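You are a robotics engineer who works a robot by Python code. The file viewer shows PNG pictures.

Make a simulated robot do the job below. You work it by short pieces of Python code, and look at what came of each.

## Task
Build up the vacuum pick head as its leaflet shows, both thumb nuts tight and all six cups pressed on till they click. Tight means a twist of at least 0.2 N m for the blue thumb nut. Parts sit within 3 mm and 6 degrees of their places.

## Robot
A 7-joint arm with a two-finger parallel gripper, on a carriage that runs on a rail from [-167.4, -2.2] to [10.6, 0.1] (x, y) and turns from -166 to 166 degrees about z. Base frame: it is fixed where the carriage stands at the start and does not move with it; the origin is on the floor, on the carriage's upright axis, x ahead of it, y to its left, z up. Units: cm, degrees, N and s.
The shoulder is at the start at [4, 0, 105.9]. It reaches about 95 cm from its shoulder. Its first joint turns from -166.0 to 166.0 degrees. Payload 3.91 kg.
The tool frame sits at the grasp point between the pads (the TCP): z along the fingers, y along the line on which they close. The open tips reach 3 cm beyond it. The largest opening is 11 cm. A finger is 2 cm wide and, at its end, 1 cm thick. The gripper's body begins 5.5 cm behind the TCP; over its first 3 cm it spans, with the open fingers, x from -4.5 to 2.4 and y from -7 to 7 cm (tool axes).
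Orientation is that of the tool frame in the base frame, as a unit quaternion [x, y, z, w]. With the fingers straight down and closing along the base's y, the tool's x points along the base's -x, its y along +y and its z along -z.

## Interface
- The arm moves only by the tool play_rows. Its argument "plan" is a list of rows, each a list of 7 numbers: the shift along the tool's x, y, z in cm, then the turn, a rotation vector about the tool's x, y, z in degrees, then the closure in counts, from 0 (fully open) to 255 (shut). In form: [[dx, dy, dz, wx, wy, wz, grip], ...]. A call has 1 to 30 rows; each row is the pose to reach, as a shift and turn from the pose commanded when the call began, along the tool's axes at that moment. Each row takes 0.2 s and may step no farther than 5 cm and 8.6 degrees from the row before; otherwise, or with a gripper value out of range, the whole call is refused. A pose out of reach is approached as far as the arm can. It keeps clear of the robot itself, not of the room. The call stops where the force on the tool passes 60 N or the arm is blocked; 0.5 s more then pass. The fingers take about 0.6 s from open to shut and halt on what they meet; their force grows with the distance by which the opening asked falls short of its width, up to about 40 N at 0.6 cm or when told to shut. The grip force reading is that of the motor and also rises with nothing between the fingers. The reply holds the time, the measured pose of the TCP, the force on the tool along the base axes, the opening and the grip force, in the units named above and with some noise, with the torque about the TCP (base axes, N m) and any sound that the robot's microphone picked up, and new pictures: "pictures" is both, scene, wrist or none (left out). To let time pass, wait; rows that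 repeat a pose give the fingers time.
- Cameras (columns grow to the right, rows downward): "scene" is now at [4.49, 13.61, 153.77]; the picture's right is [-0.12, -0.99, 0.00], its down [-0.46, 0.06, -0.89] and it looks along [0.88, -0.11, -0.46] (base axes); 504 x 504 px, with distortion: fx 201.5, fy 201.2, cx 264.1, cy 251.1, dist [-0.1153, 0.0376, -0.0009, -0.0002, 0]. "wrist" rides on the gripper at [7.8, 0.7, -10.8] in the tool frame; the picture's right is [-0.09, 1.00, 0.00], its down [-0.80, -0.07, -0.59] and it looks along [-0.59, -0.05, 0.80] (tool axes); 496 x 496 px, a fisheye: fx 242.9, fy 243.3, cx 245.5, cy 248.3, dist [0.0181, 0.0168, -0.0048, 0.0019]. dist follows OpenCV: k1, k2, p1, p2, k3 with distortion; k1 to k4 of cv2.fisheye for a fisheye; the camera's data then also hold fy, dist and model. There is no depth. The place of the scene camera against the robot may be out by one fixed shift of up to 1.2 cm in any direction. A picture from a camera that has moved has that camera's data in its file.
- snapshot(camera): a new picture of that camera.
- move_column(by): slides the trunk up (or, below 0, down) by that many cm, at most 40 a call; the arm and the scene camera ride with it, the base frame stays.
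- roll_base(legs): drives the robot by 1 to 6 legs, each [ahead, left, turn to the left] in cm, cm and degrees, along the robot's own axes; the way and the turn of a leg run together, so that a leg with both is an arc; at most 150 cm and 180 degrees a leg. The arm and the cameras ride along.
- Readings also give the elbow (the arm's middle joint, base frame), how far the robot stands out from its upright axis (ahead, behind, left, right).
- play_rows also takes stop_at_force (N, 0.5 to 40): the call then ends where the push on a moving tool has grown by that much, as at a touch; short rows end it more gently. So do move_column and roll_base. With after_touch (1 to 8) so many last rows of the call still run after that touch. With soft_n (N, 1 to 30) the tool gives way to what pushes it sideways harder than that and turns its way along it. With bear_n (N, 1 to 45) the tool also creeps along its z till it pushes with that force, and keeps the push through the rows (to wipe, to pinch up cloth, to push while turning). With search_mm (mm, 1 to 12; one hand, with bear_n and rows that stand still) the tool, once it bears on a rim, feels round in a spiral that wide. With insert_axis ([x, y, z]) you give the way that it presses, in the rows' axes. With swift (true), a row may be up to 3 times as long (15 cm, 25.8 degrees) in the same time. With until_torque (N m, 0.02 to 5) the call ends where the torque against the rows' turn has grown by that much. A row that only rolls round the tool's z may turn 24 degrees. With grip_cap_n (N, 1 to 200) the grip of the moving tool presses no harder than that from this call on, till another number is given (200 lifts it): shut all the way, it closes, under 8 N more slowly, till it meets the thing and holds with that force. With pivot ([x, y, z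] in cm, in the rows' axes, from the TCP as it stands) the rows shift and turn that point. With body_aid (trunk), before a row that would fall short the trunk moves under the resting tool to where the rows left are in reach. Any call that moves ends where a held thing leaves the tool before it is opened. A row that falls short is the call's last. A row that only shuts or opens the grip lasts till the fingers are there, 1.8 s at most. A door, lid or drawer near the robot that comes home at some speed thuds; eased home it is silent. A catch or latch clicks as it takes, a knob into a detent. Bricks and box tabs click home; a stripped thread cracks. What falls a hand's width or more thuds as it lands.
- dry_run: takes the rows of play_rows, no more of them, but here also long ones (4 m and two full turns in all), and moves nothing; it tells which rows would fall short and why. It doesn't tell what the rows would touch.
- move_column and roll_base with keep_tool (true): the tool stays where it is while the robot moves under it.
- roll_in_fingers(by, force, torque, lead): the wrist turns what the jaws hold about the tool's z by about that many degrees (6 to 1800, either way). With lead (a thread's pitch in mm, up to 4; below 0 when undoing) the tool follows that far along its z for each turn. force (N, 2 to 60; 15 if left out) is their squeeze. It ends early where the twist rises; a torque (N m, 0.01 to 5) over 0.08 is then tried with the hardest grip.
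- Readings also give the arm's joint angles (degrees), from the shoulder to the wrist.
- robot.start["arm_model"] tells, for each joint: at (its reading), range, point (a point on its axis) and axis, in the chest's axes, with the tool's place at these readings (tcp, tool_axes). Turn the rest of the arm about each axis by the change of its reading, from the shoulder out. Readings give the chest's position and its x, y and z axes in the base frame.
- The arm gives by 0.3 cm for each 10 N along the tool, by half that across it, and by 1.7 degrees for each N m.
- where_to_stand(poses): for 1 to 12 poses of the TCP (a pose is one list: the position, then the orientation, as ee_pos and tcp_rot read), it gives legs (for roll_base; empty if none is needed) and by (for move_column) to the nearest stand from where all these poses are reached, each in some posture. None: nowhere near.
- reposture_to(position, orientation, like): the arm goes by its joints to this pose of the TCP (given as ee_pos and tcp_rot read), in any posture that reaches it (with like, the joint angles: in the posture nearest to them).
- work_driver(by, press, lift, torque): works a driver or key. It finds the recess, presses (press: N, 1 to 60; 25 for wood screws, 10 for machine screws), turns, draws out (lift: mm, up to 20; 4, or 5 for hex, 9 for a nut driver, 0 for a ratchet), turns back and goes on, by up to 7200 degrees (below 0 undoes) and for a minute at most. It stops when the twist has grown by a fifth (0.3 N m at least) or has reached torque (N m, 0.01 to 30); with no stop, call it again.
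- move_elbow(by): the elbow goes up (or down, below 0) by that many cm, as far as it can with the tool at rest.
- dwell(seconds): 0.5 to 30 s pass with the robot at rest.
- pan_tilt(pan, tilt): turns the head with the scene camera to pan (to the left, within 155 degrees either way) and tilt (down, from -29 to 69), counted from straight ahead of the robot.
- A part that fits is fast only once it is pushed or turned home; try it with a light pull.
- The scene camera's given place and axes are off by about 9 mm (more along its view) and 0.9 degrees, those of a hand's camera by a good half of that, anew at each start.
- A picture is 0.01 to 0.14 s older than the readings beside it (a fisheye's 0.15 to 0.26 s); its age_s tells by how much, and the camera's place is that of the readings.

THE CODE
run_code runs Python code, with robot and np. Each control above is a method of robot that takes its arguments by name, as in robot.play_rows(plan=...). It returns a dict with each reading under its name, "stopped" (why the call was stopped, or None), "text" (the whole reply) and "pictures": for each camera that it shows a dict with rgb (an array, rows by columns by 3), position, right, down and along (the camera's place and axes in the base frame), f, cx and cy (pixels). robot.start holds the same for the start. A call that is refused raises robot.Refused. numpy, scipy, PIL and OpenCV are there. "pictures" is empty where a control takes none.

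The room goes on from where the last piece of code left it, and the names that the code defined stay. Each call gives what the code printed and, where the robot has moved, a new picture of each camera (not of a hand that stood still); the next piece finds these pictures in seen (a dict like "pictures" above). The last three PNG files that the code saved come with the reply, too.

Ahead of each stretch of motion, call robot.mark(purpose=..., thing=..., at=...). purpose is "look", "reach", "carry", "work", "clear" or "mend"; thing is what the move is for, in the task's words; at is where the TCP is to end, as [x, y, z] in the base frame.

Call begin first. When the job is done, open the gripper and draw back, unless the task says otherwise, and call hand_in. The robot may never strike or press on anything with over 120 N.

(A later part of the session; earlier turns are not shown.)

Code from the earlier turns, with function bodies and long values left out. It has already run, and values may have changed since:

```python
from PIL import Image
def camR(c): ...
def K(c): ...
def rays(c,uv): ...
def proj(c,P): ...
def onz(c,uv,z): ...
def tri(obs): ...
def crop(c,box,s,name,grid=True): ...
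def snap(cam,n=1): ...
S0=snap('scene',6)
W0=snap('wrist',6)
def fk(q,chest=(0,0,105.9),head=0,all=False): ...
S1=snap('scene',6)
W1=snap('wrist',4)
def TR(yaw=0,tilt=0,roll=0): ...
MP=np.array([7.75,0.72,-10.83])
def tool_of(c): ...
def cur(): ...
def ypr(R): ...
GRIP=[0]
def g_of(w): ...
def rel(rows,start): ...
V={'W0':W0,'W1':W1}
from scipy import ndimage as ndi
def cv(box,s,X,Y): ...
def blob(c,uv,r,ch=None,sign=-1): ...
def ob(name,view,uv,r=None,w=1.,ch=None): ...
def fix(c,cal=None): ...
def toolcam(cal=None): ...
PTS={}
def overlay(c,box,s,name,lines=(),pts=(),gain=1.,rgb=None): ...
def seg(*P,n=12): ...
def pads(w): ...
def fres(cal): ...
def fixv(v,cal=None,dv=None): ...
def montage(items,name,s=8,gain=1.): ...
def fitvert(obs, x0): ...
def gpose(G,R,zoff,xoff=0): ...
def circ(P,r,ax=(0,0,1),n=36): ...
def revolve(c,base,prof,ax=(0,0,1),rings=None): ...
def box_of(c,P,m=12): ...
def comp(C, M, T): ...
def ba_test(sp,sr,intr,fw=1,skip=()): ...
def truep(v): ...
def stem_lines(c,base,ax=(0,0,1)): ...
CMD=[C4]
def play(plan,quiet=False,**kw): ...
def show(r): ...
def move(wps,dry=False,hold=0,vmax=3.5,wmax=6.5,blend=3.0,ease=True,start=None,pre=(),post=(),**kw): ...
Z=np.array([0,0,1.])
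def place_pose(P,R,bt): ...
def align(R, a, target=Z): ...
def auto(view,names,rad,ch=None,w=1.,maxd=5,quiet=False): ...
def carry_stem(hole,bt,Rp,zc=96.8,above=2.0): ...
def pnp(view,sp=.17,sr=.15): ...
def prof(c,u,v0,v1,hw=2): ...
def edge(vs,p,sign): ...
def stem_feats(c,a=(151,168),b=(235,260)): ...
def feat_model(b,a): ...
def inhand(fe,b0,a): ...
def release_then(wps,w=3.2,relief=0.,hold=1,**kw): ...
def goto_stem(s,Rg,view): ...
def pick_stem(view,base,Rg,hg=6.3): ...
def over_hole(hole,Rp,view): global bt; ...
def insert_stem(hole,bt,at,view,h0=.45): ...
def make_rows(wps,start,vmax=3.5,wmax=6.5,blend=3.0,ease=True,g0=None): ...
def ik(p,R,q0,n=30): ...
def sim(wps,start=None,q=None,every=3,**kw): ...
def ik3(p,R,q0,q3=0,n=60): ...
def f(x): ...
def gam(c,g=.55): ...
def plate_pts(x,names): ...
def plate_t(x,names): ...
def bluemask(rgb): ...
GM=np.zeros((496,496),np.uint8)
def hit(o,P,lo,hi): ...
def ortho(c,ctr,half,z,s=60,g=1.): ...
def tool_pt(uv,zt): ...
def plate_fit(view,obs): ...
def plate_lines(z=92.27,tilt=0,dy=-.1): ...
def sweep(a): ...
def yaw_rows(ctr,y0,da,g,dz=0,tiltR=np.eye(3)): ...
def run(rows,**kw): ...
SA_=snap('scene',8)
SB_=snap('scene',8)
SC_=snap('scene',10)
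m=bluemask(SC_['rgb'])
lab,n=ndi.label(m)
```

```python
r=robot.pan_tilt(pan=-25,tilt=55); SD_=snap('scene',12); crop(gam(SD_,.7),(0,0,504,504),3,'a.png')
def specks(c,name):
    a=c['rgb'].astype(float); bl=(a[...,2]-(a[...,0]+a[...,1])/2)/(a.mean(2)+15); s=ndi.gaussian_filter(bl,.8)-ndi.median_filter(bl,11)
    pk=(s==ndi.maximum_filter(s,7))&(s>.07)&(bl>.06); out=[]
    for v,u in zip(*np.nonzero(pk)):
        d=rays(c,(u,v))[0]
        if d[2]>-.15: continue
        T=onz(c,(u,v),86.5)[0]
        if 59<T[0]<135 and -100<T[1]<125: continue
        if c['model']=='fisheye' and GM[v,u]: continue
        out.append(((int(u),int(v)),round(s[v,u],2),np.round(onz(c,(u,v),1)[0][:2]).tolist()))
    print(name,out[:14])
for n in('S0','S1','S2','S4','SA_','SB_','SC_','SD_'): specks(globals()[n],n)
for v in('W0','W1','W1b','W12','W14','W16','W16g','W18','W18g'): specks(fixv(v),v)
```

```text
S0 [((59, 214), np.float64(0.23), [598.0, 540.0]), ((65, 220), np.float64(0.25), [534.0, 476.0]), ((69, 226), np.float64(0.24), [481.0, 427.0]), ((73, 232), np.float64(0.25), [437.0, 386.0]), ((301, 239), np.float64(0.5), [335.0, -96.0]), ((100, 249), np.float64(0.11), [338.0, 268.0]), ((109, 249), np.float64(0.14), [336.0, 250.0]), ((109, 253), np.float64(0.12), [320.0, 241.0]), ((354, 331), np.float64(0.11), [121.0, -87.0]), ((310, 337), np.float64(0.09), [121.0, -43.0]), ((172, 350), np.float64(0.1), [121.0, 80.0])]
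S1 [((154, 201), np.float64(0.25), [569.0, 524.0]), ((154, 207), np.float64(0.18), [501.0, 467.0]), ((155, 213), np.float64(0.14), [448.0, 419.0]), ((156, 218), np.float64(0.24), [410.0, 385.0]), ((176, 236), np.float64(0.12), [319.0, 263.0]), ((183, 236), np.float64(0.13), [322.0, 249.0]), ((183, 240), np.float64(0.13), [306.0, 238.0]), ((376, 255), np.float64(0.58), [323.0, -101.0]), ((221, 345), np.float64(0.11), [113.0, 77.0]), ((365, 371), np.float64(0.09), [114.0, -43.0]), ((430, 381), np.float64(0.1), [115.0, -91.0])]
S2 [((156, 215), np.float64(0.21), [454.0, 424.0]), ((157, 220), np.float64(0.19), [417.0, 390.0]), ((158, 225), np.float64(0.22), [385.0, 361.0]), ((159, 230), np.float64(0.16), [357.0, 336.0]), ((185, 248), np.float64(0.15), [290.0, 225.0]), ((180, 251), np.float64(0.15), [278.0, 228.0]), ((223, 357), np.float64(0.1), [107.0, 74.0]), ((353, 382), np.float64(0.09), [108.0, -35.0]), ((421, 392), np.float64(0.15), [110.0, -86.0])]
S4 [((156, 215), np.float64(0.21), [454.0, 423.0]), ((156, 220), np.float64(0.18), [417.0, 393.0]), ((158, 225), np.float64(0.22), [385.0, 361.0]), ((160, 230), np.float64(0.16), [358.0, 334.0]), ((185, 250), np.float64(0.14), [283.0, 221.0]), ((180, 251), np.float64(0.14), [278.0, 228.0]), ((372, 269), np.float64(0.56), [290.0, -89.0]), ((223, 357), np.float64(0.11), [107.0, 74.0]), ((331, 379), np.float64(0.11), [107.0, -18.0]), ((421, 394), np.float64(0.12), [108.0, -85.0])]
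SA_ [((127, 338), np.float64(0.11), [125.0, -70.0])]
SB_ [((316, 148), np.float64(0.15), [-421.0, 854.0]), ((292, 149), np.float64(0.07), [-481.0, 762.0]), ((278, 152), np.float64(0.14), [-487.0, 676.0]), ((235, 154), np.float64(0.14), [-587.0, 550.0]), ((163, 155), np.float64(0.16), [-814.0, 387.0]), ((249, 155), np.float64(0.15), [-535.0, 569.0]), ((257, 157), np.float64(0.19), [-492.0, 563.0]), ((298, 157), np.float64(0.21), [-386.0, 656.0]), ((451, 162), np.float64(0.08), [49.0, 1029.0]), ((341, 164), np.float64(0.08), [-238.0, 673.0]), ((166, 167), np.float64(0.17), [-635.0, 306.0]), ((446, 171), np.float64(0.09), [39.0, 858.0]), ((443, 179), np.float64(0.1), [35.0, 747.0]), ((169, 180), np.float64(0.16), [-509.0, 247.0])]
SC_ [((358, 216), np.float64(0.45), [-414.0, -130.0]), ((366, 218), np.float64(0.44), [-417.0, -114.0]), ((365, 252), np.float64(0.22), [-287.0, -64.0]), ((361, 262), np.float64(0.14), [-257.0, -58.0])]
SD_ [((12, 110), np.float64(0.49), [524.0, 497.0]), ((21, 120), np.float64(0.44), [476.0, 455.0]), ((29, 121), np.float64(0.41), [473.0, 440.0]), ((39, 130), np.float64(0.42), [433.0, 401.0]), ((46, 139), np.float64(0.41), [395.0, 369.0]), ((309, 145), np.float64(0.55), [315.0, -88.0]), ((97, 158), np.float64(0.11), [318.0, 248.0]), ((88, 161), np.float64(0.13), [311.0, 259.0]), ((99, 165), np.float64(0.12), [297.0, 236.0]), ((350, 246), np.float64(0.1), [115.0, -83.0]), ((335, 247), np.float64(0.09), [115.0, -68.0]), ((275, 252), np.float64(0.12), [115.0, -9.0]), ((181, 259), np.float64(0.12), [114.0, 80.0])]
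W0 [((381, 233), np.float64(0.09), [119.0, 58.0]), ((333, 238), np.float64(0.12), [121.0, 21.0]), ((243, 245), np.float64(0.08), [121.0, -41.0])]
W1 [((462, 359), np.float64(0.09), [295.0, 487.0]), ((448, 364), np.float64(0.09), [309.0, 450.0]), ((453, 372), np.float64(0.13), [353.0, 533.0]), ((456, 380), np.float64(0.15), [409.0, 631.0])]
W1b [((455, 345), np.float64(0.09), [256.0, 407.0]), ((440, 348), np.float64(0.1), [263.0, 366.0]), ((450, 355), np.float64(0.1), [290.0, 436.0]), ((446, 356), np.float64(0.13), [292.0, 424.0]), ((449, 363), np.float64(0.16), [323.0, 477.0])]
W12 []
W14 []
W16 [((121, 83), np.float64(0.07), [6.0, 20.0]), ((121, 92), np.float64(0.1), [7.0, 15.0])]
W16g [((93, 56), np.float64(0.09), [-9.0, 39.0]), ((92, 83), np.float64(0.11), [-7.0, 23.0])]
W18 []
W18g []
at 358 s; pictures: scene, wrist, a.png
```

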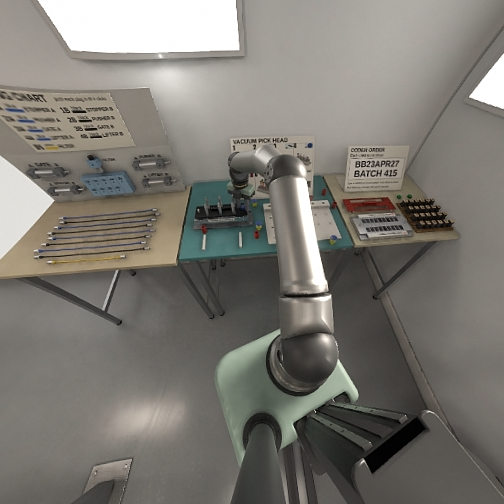

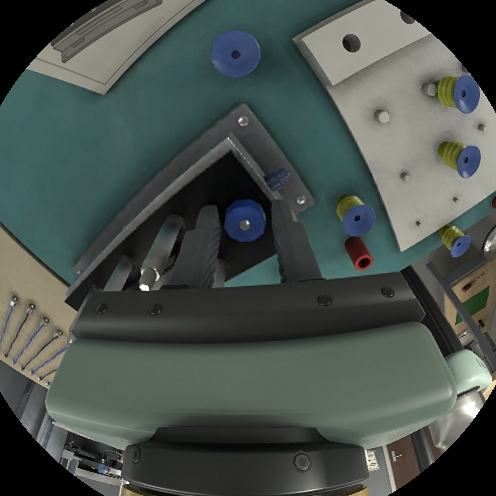

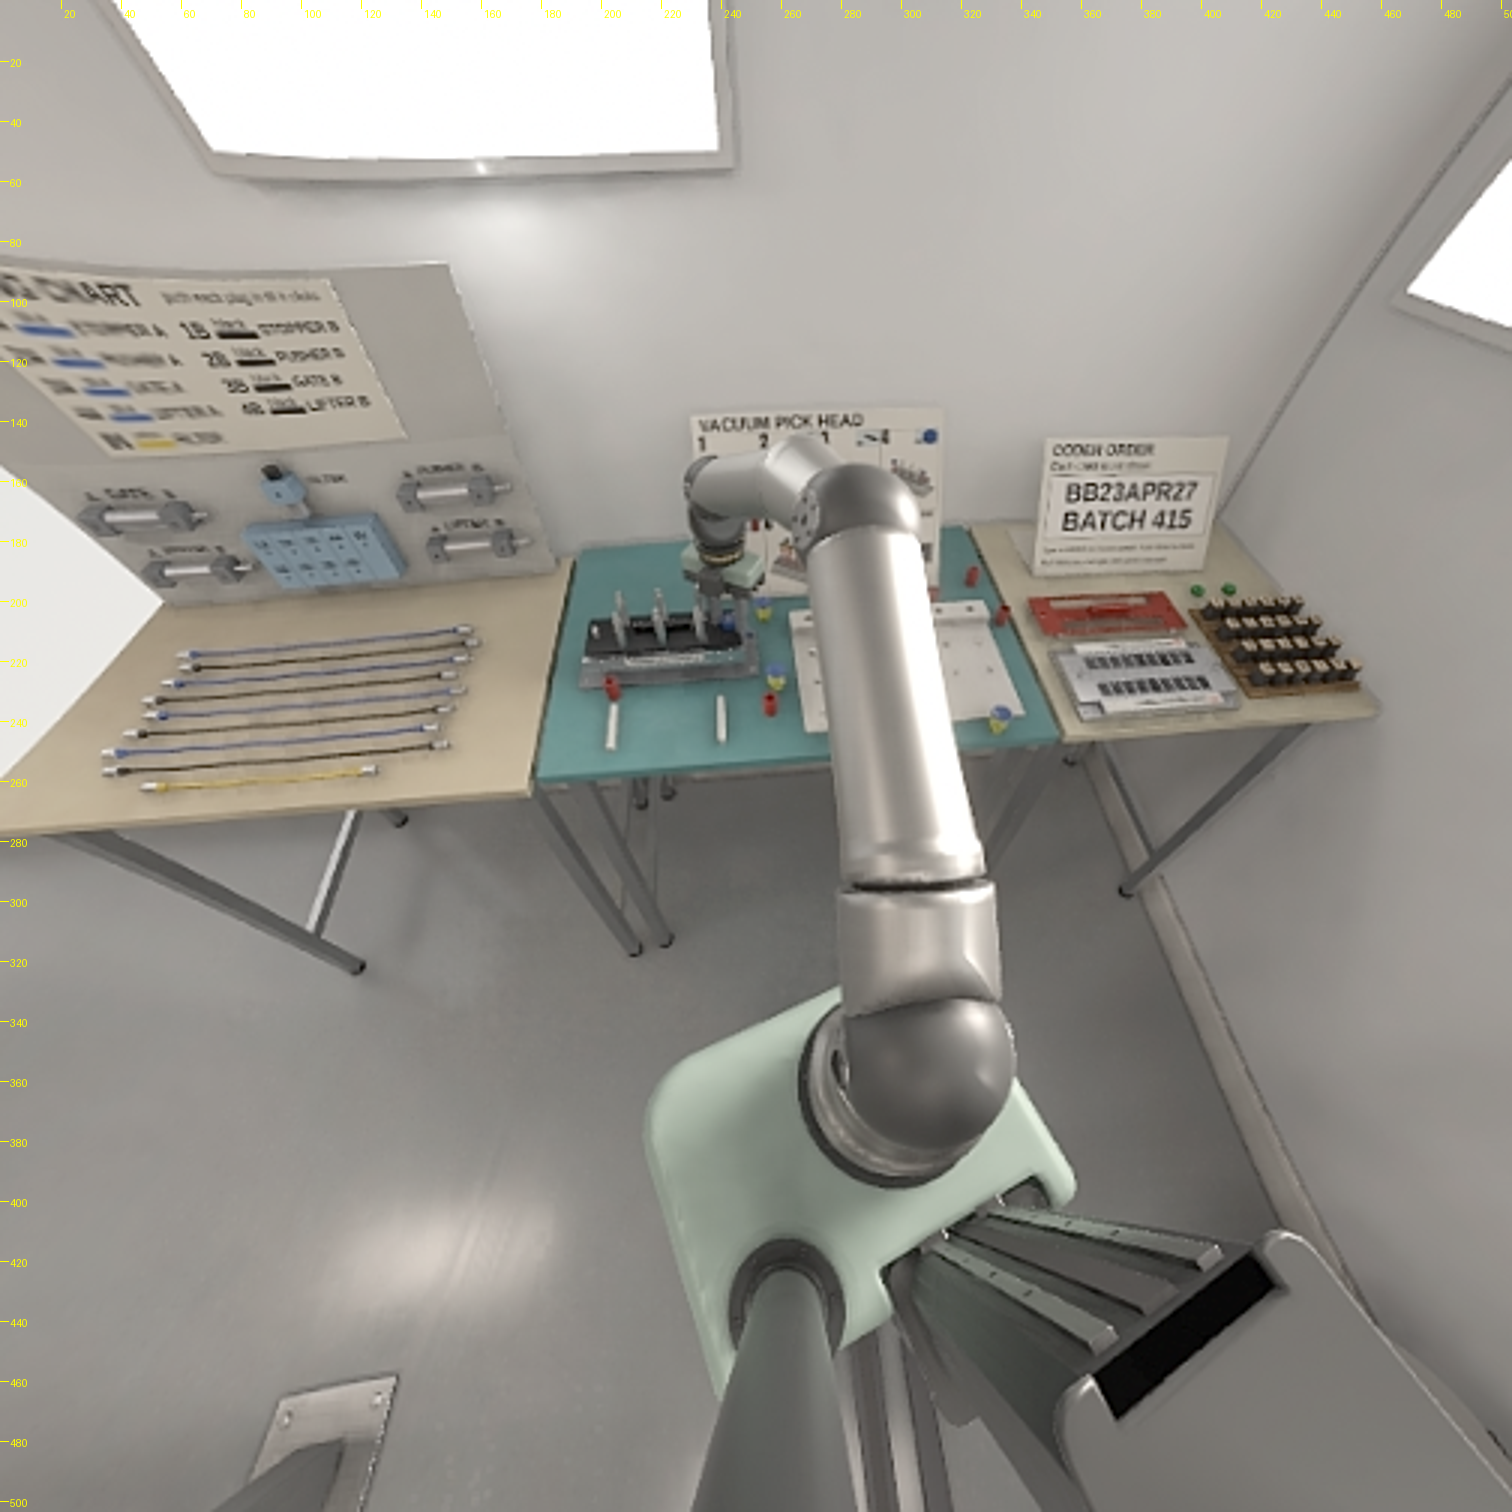

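```python
def tcp_for_cam(cam,R): return np.array(cam,float)-R@MP
RLk=TR(28,65); pl=tcp_for_cam([56.5,35,91.7],RLk); print(pl,pl+RLk@[0,0,3])
p,R=CMD[0]
wp=[(p+Z*8,TR(140,0)),([76,22,104],TR(80,5)),([70,34,102],TR(36,30)),(pl+[-.5,0,3],TR(30,60)),(pl,RLk)]
move(wp,dry=True,wmax=8); sim(wp,wmax=8)
```

```text
[68.396 40.51  94.147] [70.797 41.786 92.879]
24 rows: every row is in reach
0 [80.9 14.7 97.2] [  21.   60.   26.   61.  -25.   65. -123.] 0.0
3 [ 80.3  15.5 103.8] [  20.   54.   25.   60.  -21.   70. -110.] 0.0
6 [ 78.4  18.5 103.9] [ 17.  51.  22.  65. -15.  66. -86.] 0.0
9 [ 76.4  21.4 104. ] [ 13.  48.  18.  70. -10.  62. -62.] 0.0
12 [ 73.7  26.5 103.2] [ 10.  42.  16.  83.  -3.  44. -41.] 0.0
15 [ 70.9  32.2 102.3] [ -0.  37.   9.  95.   1.  22. -17.] 0.0
18 [68.9 37.5 99.4] [-14.  39.  -0. 107.   5. -12.  -4.] 0.0
21 [68.2 40.5 95.2] [-22.  48.  -4. 109.  13. -41.  -2.] 0.0
23 [68.4 40.5 94.1] [-22.  51.  -4. 109.  13. -44.  -2.] 0.0
at 358 s; pictures: scene, wrist
```

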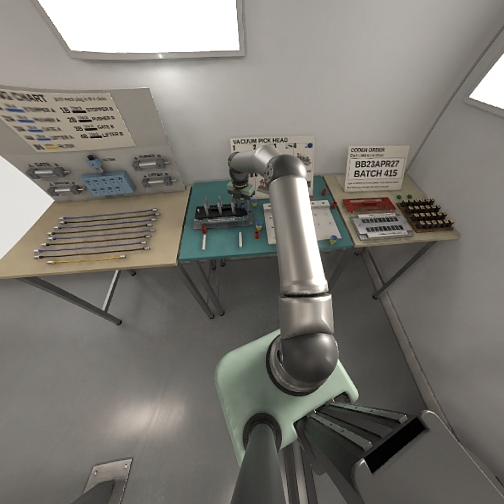

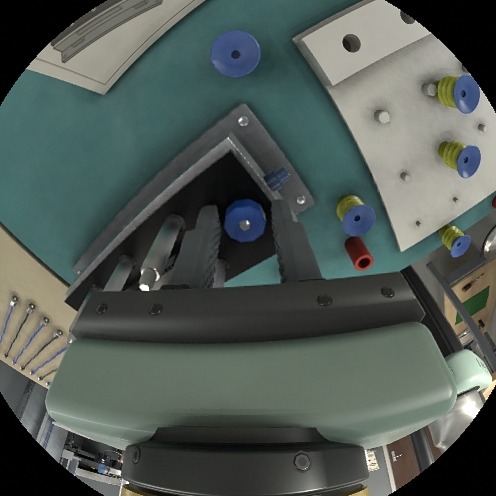

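```python
robot.mark(purpose='look',thing='second blue thumb nut',at=list(pl))
r=move(wp,wmax=8,hold=1,grip_cap_n=200)
V['W29']=snap('wrist',8); crop(gam(V['W29'],.6),(0,20,330,230),5,'a.png')
```

```text
t 362.7 stop None F [-0.2, -0.2, 0.1] T [-0.01, -0.01, -0.04] open 3.31 ff 0.1 q [-20.8, 50.5, -2.0, 108.8, 14.1, -44.2, -3.9]
    p [68.316 40.452 94.123] ypr [28.386 64.666 -0.436] rep-cmd [-0.08 -0.06 -0.02] [ 0.4 -0.3 -0.4]
at 363 s; pictures: scene, wrist, a.png
```

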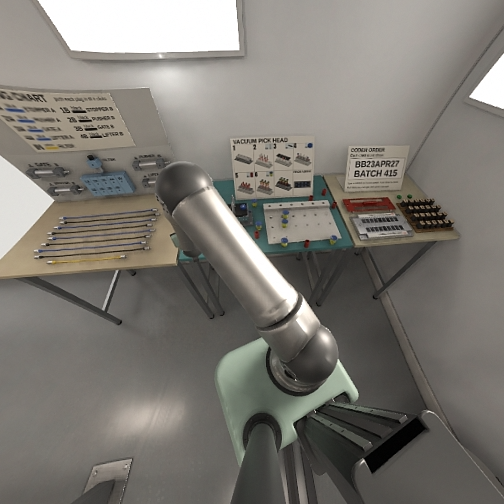

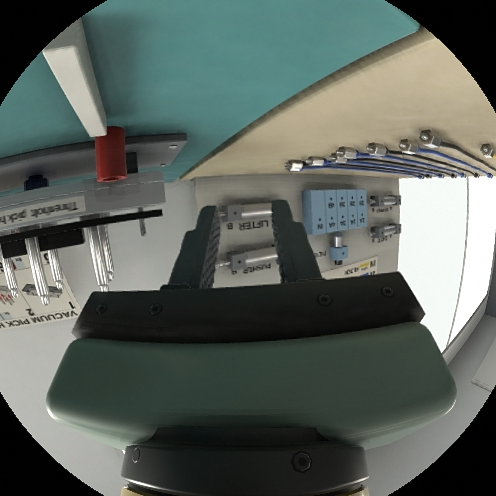

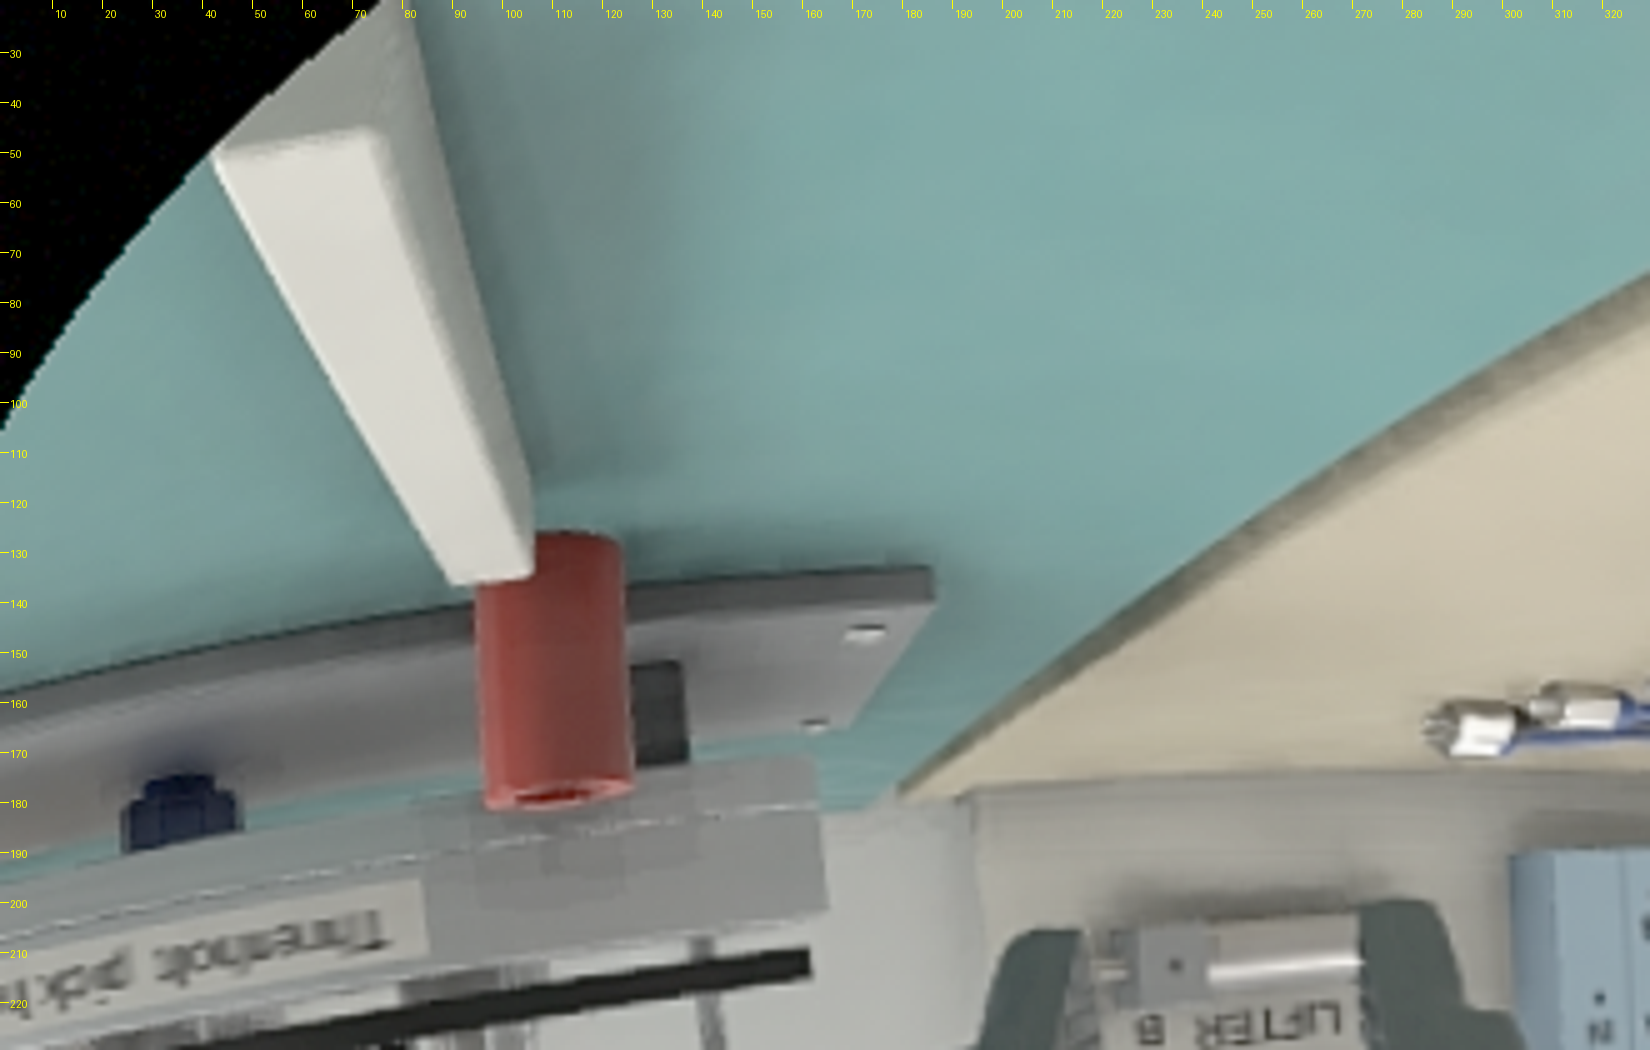

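```python
crop(gam(V['W29'],.55),(0,115,200,245),8,'a.png')
c=fixv('W29'); q5=((0,20),5)
print('cam',c['position']); print('r1 top pred',proj(c,PTS['r1']),cv(*q5,560,796))
print('boss front',onz(c,cv(*q5,180,773),86.4),'base plate FL top',onz(c,cv(*q5,935,601),86.4),'BL',onz(c,cv(*q5,850,726),86.4))
def onx(c,uv,x):
    d=rays(c,uv); return c['position']+d*((x-c['position'][0])/d[:,0])[:,None]
print('block FL bottom/top',onx(c,cv(*q5,815,757),76.45),onx(c,cv(*q5,828,908),76.45))
print('base FL foot/top',onx(c,cv(*q5,932,567),75.25),onx(c,cv(*q5,935,601),75.25))
c7=fixv('W17bi'); print('W17bi bottom edge',onx(c7,[(124,117),(240,107),(300,108)],76.6),'top',onx(c7,[(240,151.5)],76.6))
c7=fixv('W17'); print('W17 bottom edge',onx(c7,[(125.5,69),(220,60)],76.65),'top',onx(c7,[(220,98.5)],76.6))
```

```text
cam [56.502 35.067 91.834]
r1 top pred [[110.381 176.32 ]] (111.5, 178.7)
boss front [[82.612 24.637 86.4  ]] base plate FL top [[76.074 39.6   86.4  ]] BL [[87.691 39.833 86.4  ]]
block FL bottom/top [[76.45  37.503 88.824]] [[76.45  37.494 91.291]]
base FL foot/top [[75.25  39.395 86.06 ]] [[75.25  39.409 86.629]]
W17bi bottom edge [[76.6   12.612 88.905]
 [76.6   19.029 88.862]
 [76.6   22.659 88.764]] top [[76.6   18.813 91.519]]
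W17 bottom edge [[76.65  12.388 88.701]
 [76.65  17.855 88.602]] top [[76.6   17.695 91.306]]
at 363 s; pictures: a.png
```

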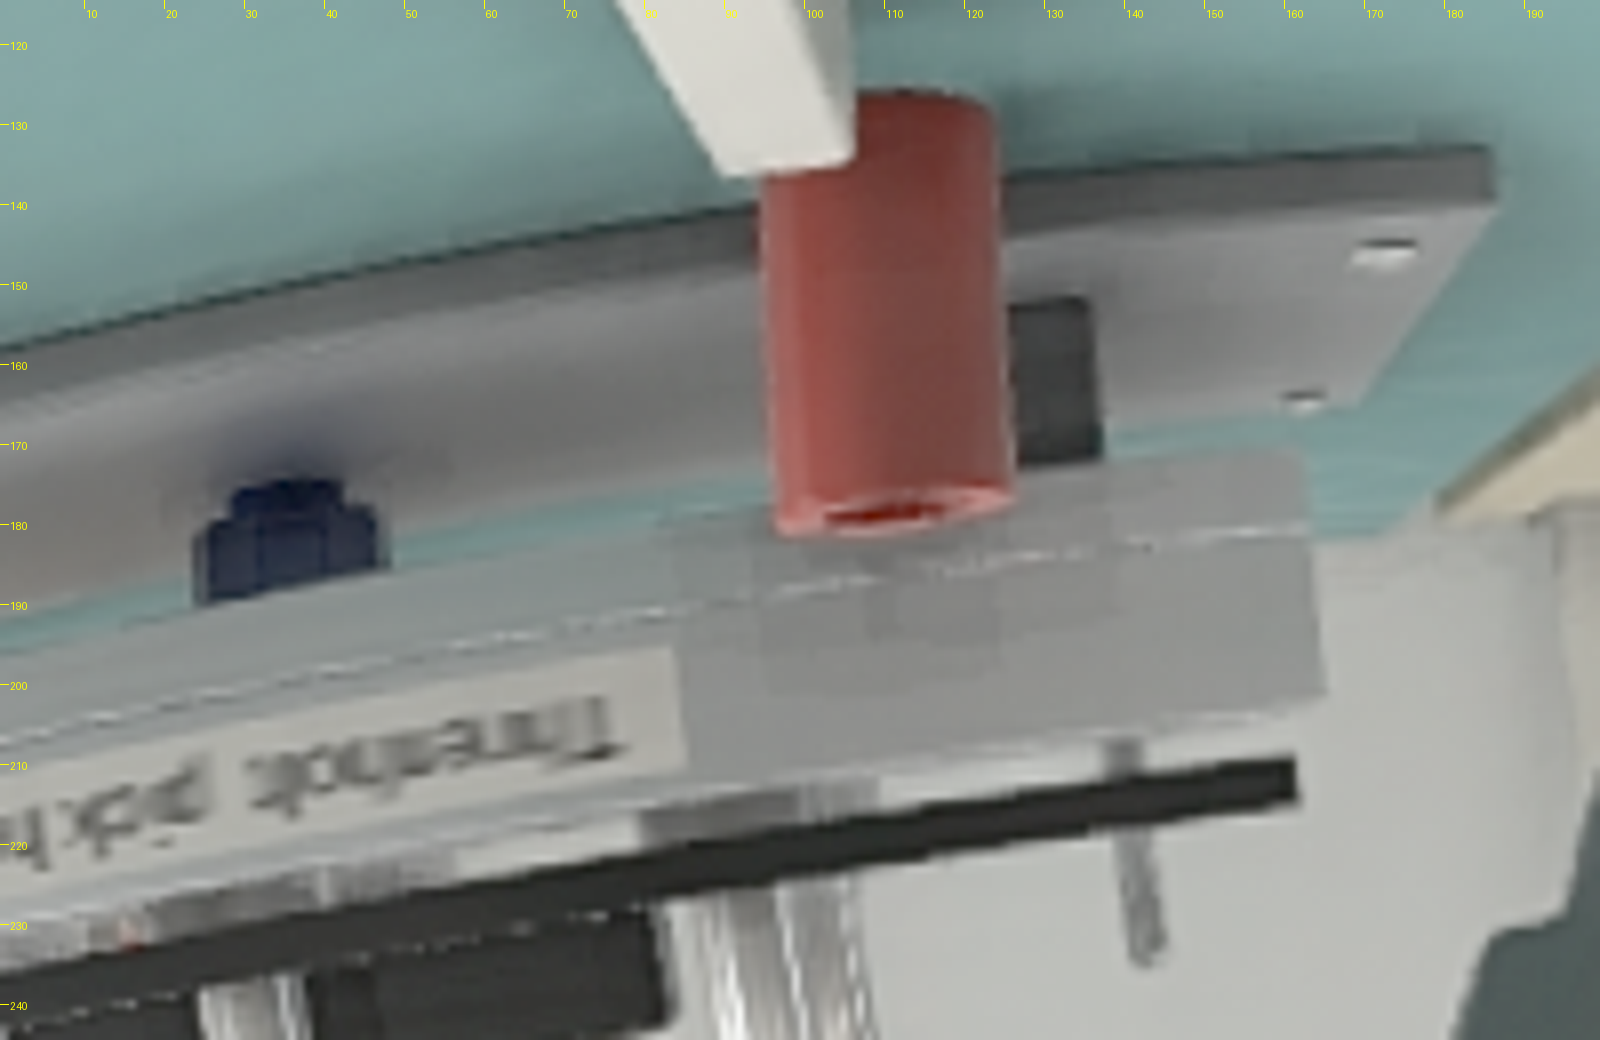

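```python
tc=toolcam()
def at_x(uv,x): d=rays(tc,uv)[0]; return tc['position']+d*(x-tc['position'][0])/d[0]
for n,uv in [('blk front L',(91.3,290.5)),('blk front R',(399.3,270.8)),('blk back L',(71.5,331)),('blk back R',(424.5,313)),('slider L',(88,286.5)),('slider L2',(78,303)),('slider R',(408,268.5)),('slider R2',(419,285)),('green fL',(72,339)),('green fR',(420,324)),('green bL',(45.5,408)),('green bR',(457.5,393)),('ring L',(122,465)),('ring R',(367,465))]:
    print(n,[np.round(at_x(uv,x),2).tolist() for x in(2.4,1.5,3.)])
def boxl(p,R,lo,hi):
    c=[p+R@np.array([x,y,z]) for x in(lo[0],hi[0]) for y in(lo[1],hi[1]) for z in(lo[2],hi[2])]
    return [seg(c[a],c[b],n=4) for a,b in[(0,1),(2,3),(4,5),(6,7),(0,2),(1,3),(4,6),(5,7),(0,4),(1,5),(2,6),(3,7)]]
ims=[]
for S_,W_,b in((S0,W0,(385,215,504,340)),(S1,W1,(385,215,504,340))):
    p,R=tool_of(W_); L=boxl(p,R,(-4.5,-7,-8.5),(2.4,7,-5.5))+[(l,(0,255,0)) for l in boxl(p,R,(-1,5.5,-5.5),(1,7,3))]
    overlay(S_,b,7,'b.png',L,[p+R@MP],rgb=gam(S_,.7)); ims.append(np.array(Image.open('b.png')))
Image.fromarray(np.hstack(ims)).save('b.png')
S5=snap('scene',8); crop(gam(S5,.7),(150,190,270,280),10,'a.png')
```

```text
blk front L [[2.4, -5.29, -5.59], [1.5, -6.34, -4.71], [3.0, -4.59, -6.19]]
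blk front R [[2.4, 5.38, -5.62], [1.5, 6.17, -4.73], [3.0, 4.85, -6.2]]
blk back L [[2.4, -5.19, -7.4], [1.5, -6.22, -6.82], [3.0, -4.5, -7.78]]
blk back R [[2.4, 5.37, -7.41], [1.5, 6.16, -6.84], [3.0, 4.84, -7.8]]
slider L [[2.4, -5.57, -5.39], [1.5, -6.67, -4.46], [3.0, -4.84, -6.0]]
slider L2 [[2.4, -5.59, -6.21], [1.5, -6.69, -5.43], [3.0, -4.85, -6.73]]
slider R [[2.4, 5.77, -5.56], [1.5, 6.63, -4.67], [3.0, 5.2, -6.16]]
slider R2 [[2.4, 5.77, -6.35], [1.5, 6.63, -5.59], [3.0, 5.2, -6.85]]
green fL [[2.4, -5.0, -7.69], [1.5, -6.0, -7.16], [3.0, -4.33, -8.04]]
green fR [[2.4, 5.03, -7.73], [1.5, 5.76, -7.21], [3.0, 4.54, -8.08]]
green bL [[2.4, -4.87, -9.95], [1.5, -5.84, -9.82], [3.0, -4.21, -10.04]]
green bR [[2.4, 5.16, -9.84], [1.5, 5.91, -9.69], [3.0, 4.66, -9.95]]
ring L [[2.4, -2.2, -10.74], [1.5, -2.72, -10.74], [3.0, -1.86, -10.74]]
ring R [[2.4, 2.57, -10.73], [1.5, 2.88, -10.73], [3.0, 2.37, -10.73]]
at 363 s; pictures: b.png, a.png
```

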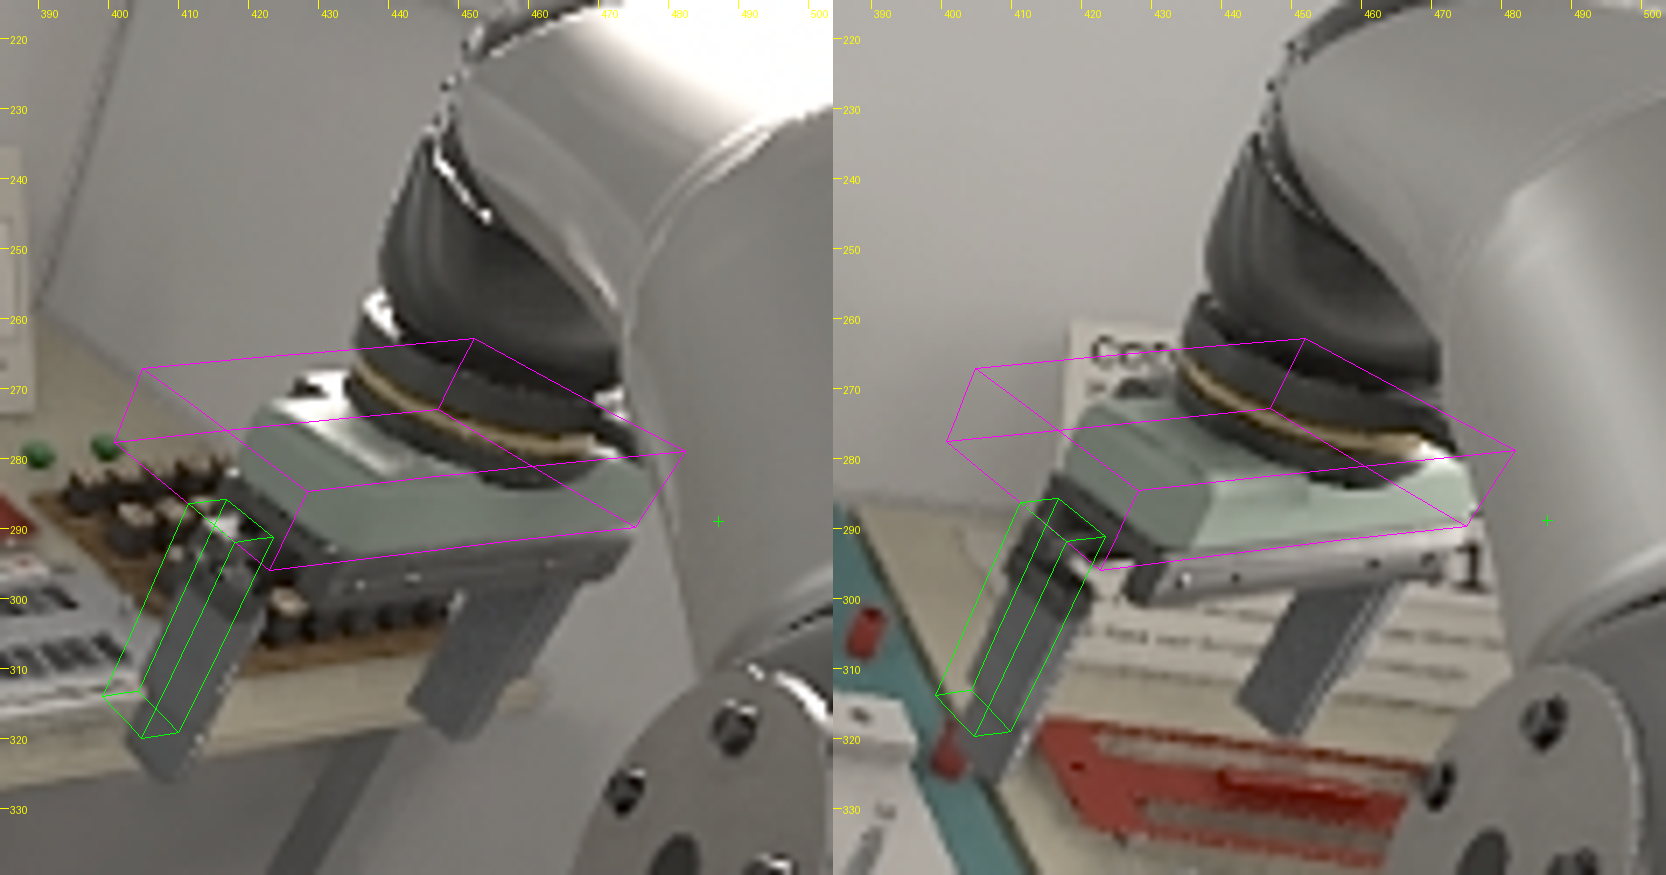

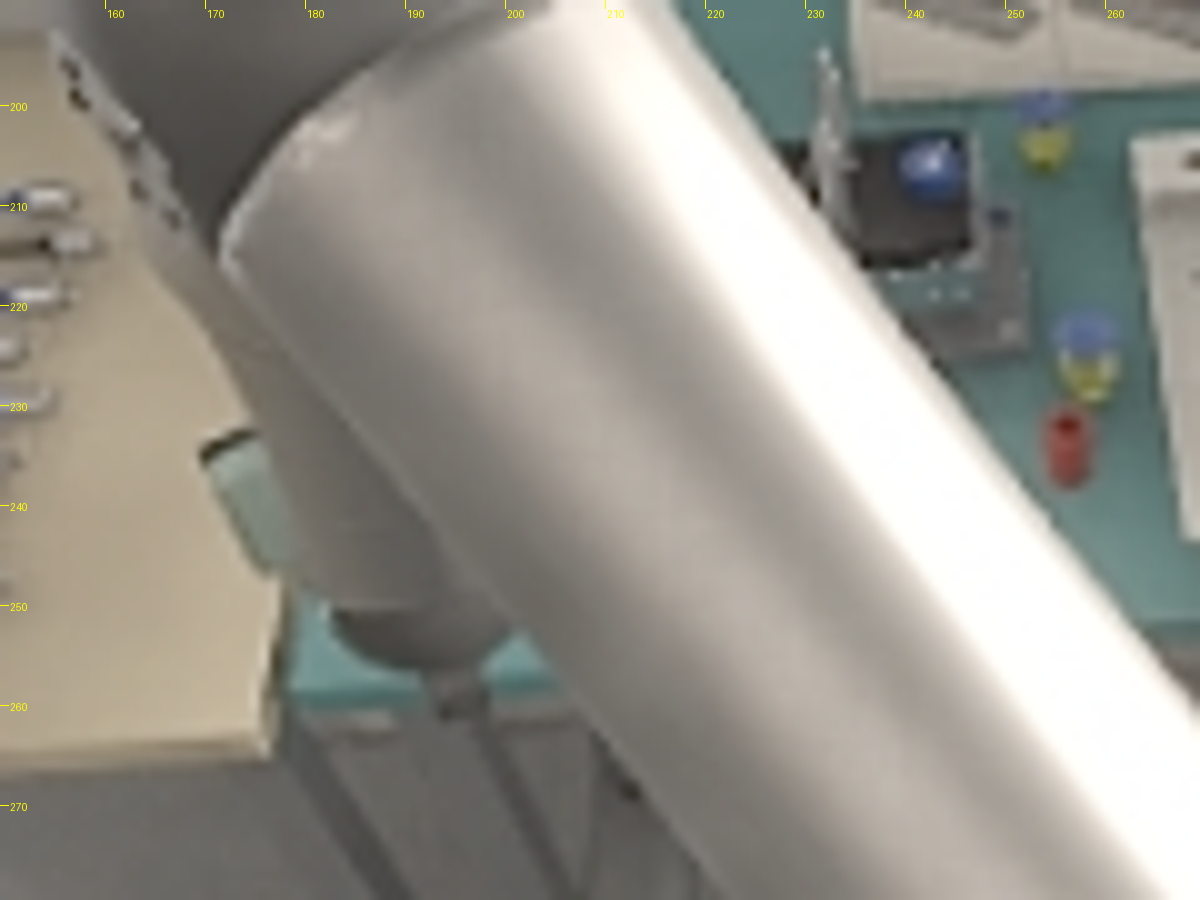

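```python
import inspect
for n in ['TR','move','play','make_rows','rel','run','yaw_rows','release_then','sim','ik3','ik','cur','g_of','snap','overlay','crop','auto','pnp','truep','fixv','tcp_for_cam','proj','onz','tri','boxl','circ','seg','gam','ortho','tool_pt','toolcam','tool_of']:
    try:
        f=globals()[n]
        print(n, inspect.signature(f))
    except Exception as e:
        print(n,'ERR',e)
print(cur())
print(CMD[0], GRIP[0])
print(sorted(V.keys()))
print({k:np.round(v,2).tolist() for k,v in PTS.items()})
```

```text
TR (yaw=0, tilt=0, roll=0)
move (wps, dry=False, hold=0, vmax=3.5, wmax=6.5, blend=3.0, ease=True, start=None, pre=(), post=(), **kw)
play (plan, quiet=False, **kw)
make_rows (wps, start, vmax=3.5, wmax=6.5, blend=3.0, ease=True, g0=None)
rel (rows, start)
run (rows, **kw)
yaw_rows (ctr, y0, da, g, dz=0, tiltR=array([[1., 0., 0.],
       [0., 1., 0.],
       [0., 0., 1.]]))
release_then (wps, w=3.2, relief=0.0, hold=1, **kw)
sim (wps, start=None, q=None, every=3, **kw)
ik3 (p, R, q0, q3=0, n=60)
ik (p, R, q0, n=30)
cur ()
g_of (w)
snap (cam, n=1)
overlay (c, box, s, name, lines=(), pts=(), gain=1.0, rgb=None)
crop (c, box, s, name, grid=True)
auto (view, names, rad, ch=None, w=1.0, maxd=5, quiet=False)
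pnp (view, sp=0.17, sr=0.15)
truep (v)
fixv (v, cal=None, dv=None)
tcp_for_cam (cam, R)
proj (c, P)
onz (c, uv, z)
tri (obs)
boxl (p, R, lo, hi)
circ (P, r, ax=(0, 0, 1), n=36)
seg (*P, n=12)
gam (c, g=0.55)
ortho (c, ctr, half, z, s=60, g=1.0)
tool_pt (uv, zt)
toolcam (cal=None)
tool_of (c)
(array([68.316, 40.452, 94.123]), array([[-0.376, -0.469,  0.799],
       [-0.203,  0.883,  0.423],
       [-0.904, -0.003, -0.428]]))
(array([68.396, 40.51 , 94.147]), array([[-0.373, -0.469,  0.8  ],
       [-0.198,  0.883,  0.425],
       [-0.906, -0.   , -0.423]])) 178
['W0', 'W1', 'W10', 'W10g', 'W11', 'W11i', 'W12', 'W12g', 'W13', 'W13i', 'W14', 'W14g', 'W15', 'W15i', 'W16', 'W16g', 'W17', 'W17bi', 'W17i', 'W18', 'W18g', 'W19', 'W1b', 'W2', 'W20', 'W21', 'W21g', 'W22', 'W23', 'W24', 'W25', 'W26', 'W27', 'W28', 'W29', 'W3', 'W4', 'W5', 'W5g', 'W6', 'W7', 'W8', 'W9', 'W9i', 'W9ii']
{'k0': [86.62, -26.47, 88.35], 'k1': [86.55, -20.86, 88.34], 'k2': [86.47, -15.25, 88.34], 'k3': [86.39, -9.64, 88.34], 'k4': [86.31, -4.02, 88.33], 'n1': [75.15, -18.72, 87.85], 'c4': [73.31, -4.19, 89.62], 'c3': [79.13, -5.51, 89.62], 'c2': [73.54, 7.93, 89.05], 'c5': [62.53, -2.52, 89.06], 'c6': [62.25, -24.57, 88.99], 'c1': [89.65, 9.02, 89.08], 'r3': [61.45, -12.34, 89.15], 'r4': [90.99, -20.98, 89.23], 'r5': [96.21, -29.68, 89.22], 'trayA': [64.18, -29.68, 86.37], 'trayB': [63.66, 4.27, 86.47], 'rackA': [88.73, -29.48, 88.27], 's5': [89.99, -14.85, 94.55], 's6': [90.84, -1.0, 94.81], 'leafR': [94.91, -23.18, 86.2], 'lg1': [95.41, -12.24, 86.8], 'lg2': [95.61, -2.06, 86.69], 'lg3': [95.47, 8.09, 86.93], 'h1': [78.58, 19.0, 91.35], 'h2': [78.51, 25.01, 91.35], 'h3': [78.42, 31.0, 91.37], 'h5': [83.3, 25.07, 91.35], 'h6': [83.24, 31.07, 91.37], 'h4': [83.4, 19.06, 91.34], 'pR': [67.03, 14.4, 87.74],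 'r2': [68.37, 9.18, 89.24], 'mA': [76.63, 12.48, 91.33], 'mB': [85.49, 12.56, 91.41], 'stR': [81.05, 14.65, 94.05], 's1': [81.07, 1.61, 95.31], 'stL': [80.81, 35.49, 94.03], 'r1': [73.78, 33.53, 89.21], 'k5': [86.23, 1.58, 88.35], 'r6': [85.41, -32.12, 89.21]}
at 363 s; pictures: none, as the robot has not moved
```

```python
from PIL import Image
s=snap('scene',3); w=snap('wrist',3)
print(type(s), s.keys() if isinstance(s,dict) else None)
Image.fromarray(s['rgb'].astype(np.uint8)).resize((1008,1008),Image.BICUBIC).save('s.png')
Image.fromarray(w['rgb'].astype(np.uint8)).resize((992,992),Image.BICUBIC).save('w.png')
import dis
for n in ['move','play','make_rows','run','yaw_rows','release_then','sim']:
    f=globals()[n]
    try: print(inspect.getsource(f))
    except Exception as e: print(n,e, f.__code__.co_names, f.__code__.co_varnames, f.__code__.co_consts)
```

```text
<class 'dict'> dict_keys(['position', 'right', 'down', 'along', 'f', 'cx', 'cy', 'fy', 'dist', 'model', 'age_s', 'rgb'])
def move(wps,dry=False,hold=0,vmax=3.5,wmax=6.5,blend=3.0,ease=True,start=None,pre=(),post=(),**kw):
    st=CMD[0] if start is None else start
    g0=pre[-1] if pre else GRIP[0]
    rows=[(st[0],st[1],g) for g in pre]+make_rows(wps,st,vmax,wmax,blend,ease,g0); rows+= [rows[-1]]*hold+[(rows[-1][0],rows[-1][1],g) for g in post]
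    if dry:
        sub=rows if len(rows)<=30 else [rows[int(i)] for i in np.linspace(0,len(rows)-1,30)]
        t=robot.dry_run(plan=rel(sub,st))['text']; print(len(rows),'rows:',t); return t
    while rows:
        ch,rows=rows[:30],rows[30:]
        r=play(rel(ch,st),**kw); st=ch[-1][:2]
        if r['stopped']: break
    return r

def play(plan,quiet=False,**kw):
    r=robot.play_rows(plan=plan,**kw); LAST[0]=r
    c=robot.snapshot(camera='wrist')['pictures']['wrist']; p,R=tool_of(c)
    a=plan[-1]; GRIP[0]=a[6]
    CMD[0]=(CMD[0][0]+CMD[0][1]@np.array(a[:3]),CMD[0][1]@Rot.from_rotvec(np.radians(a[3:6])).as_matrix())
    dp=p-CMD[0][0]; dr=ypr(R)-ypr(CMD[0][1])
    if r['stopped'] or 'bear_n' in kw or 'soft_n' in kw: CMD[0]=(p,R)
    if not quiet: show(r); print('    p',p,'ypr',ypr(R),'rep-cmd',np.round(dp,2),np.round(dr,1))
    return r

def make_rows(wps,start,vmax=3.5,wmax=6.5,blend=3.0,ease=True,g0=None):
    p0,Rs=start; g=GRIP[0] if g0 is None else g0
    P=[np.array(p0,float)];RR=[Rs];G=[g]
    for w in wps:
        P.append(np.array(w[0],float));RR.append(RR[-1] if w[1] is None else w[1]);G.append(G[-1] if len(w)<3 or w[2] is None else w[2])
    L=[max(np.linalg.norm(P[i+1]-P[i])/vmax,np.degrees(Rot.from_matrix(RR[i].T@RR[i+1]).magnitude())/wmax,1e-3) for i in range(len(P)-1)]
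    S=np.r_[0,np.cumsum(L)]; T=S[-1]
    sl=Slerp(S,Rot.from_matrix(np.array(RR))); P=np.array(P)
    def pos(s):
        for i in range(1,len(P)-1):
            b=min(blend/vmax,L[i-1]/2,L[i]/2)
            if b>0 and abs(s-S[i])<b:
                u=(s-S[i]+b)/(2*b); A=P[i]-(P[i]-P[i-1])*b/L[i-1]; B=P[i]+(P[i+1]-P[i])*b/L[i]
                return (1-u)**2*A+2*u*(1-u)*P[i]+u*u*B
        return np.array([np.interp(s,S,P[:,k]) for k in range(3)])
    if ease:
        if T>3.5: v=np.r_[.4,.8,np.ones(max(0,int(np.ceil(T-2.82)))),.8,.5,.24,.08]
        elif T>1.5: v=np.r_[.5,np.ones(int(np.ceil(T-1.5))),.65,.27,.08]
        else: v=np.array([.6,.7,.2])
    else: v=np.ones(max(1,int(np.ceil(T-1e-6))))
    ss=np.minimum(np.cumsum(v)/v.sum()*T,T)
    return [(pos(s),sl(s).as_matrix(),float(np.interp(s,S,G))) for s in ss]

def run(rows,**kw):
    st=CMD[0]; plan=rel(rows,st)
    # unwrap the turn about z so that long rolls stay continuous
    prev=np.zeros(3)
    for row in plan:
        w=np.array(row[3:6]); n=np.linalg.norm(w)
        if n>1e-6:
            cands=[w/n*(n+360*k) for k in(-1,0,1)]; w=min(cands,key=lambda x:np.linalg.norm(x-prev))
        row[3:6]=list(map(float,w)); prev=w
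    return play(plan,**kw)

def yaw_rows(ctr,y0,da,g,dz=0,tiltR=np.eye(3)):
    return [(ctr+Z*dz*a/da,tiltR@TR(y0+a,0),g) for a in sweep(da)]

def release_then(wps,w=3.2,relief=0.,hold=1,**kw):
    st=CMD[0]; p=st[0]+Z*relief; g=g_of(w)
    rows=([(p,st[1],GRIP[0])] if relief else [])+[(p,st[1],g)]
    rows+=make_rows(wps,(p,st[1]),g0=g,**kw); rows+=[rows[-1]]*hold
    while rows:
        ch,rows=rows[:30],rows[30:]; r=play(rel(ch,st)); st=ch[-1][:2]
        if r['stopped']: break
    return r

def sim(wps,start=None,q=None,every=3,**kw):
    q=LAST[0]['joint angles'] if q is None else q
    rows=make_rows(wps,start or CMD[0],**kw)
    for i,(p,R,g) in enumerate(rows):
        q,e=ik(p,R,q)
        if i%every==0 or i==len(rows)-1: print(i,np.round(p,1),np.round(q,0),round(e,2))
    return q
at 363 s; pictures: s.png, w.png
```

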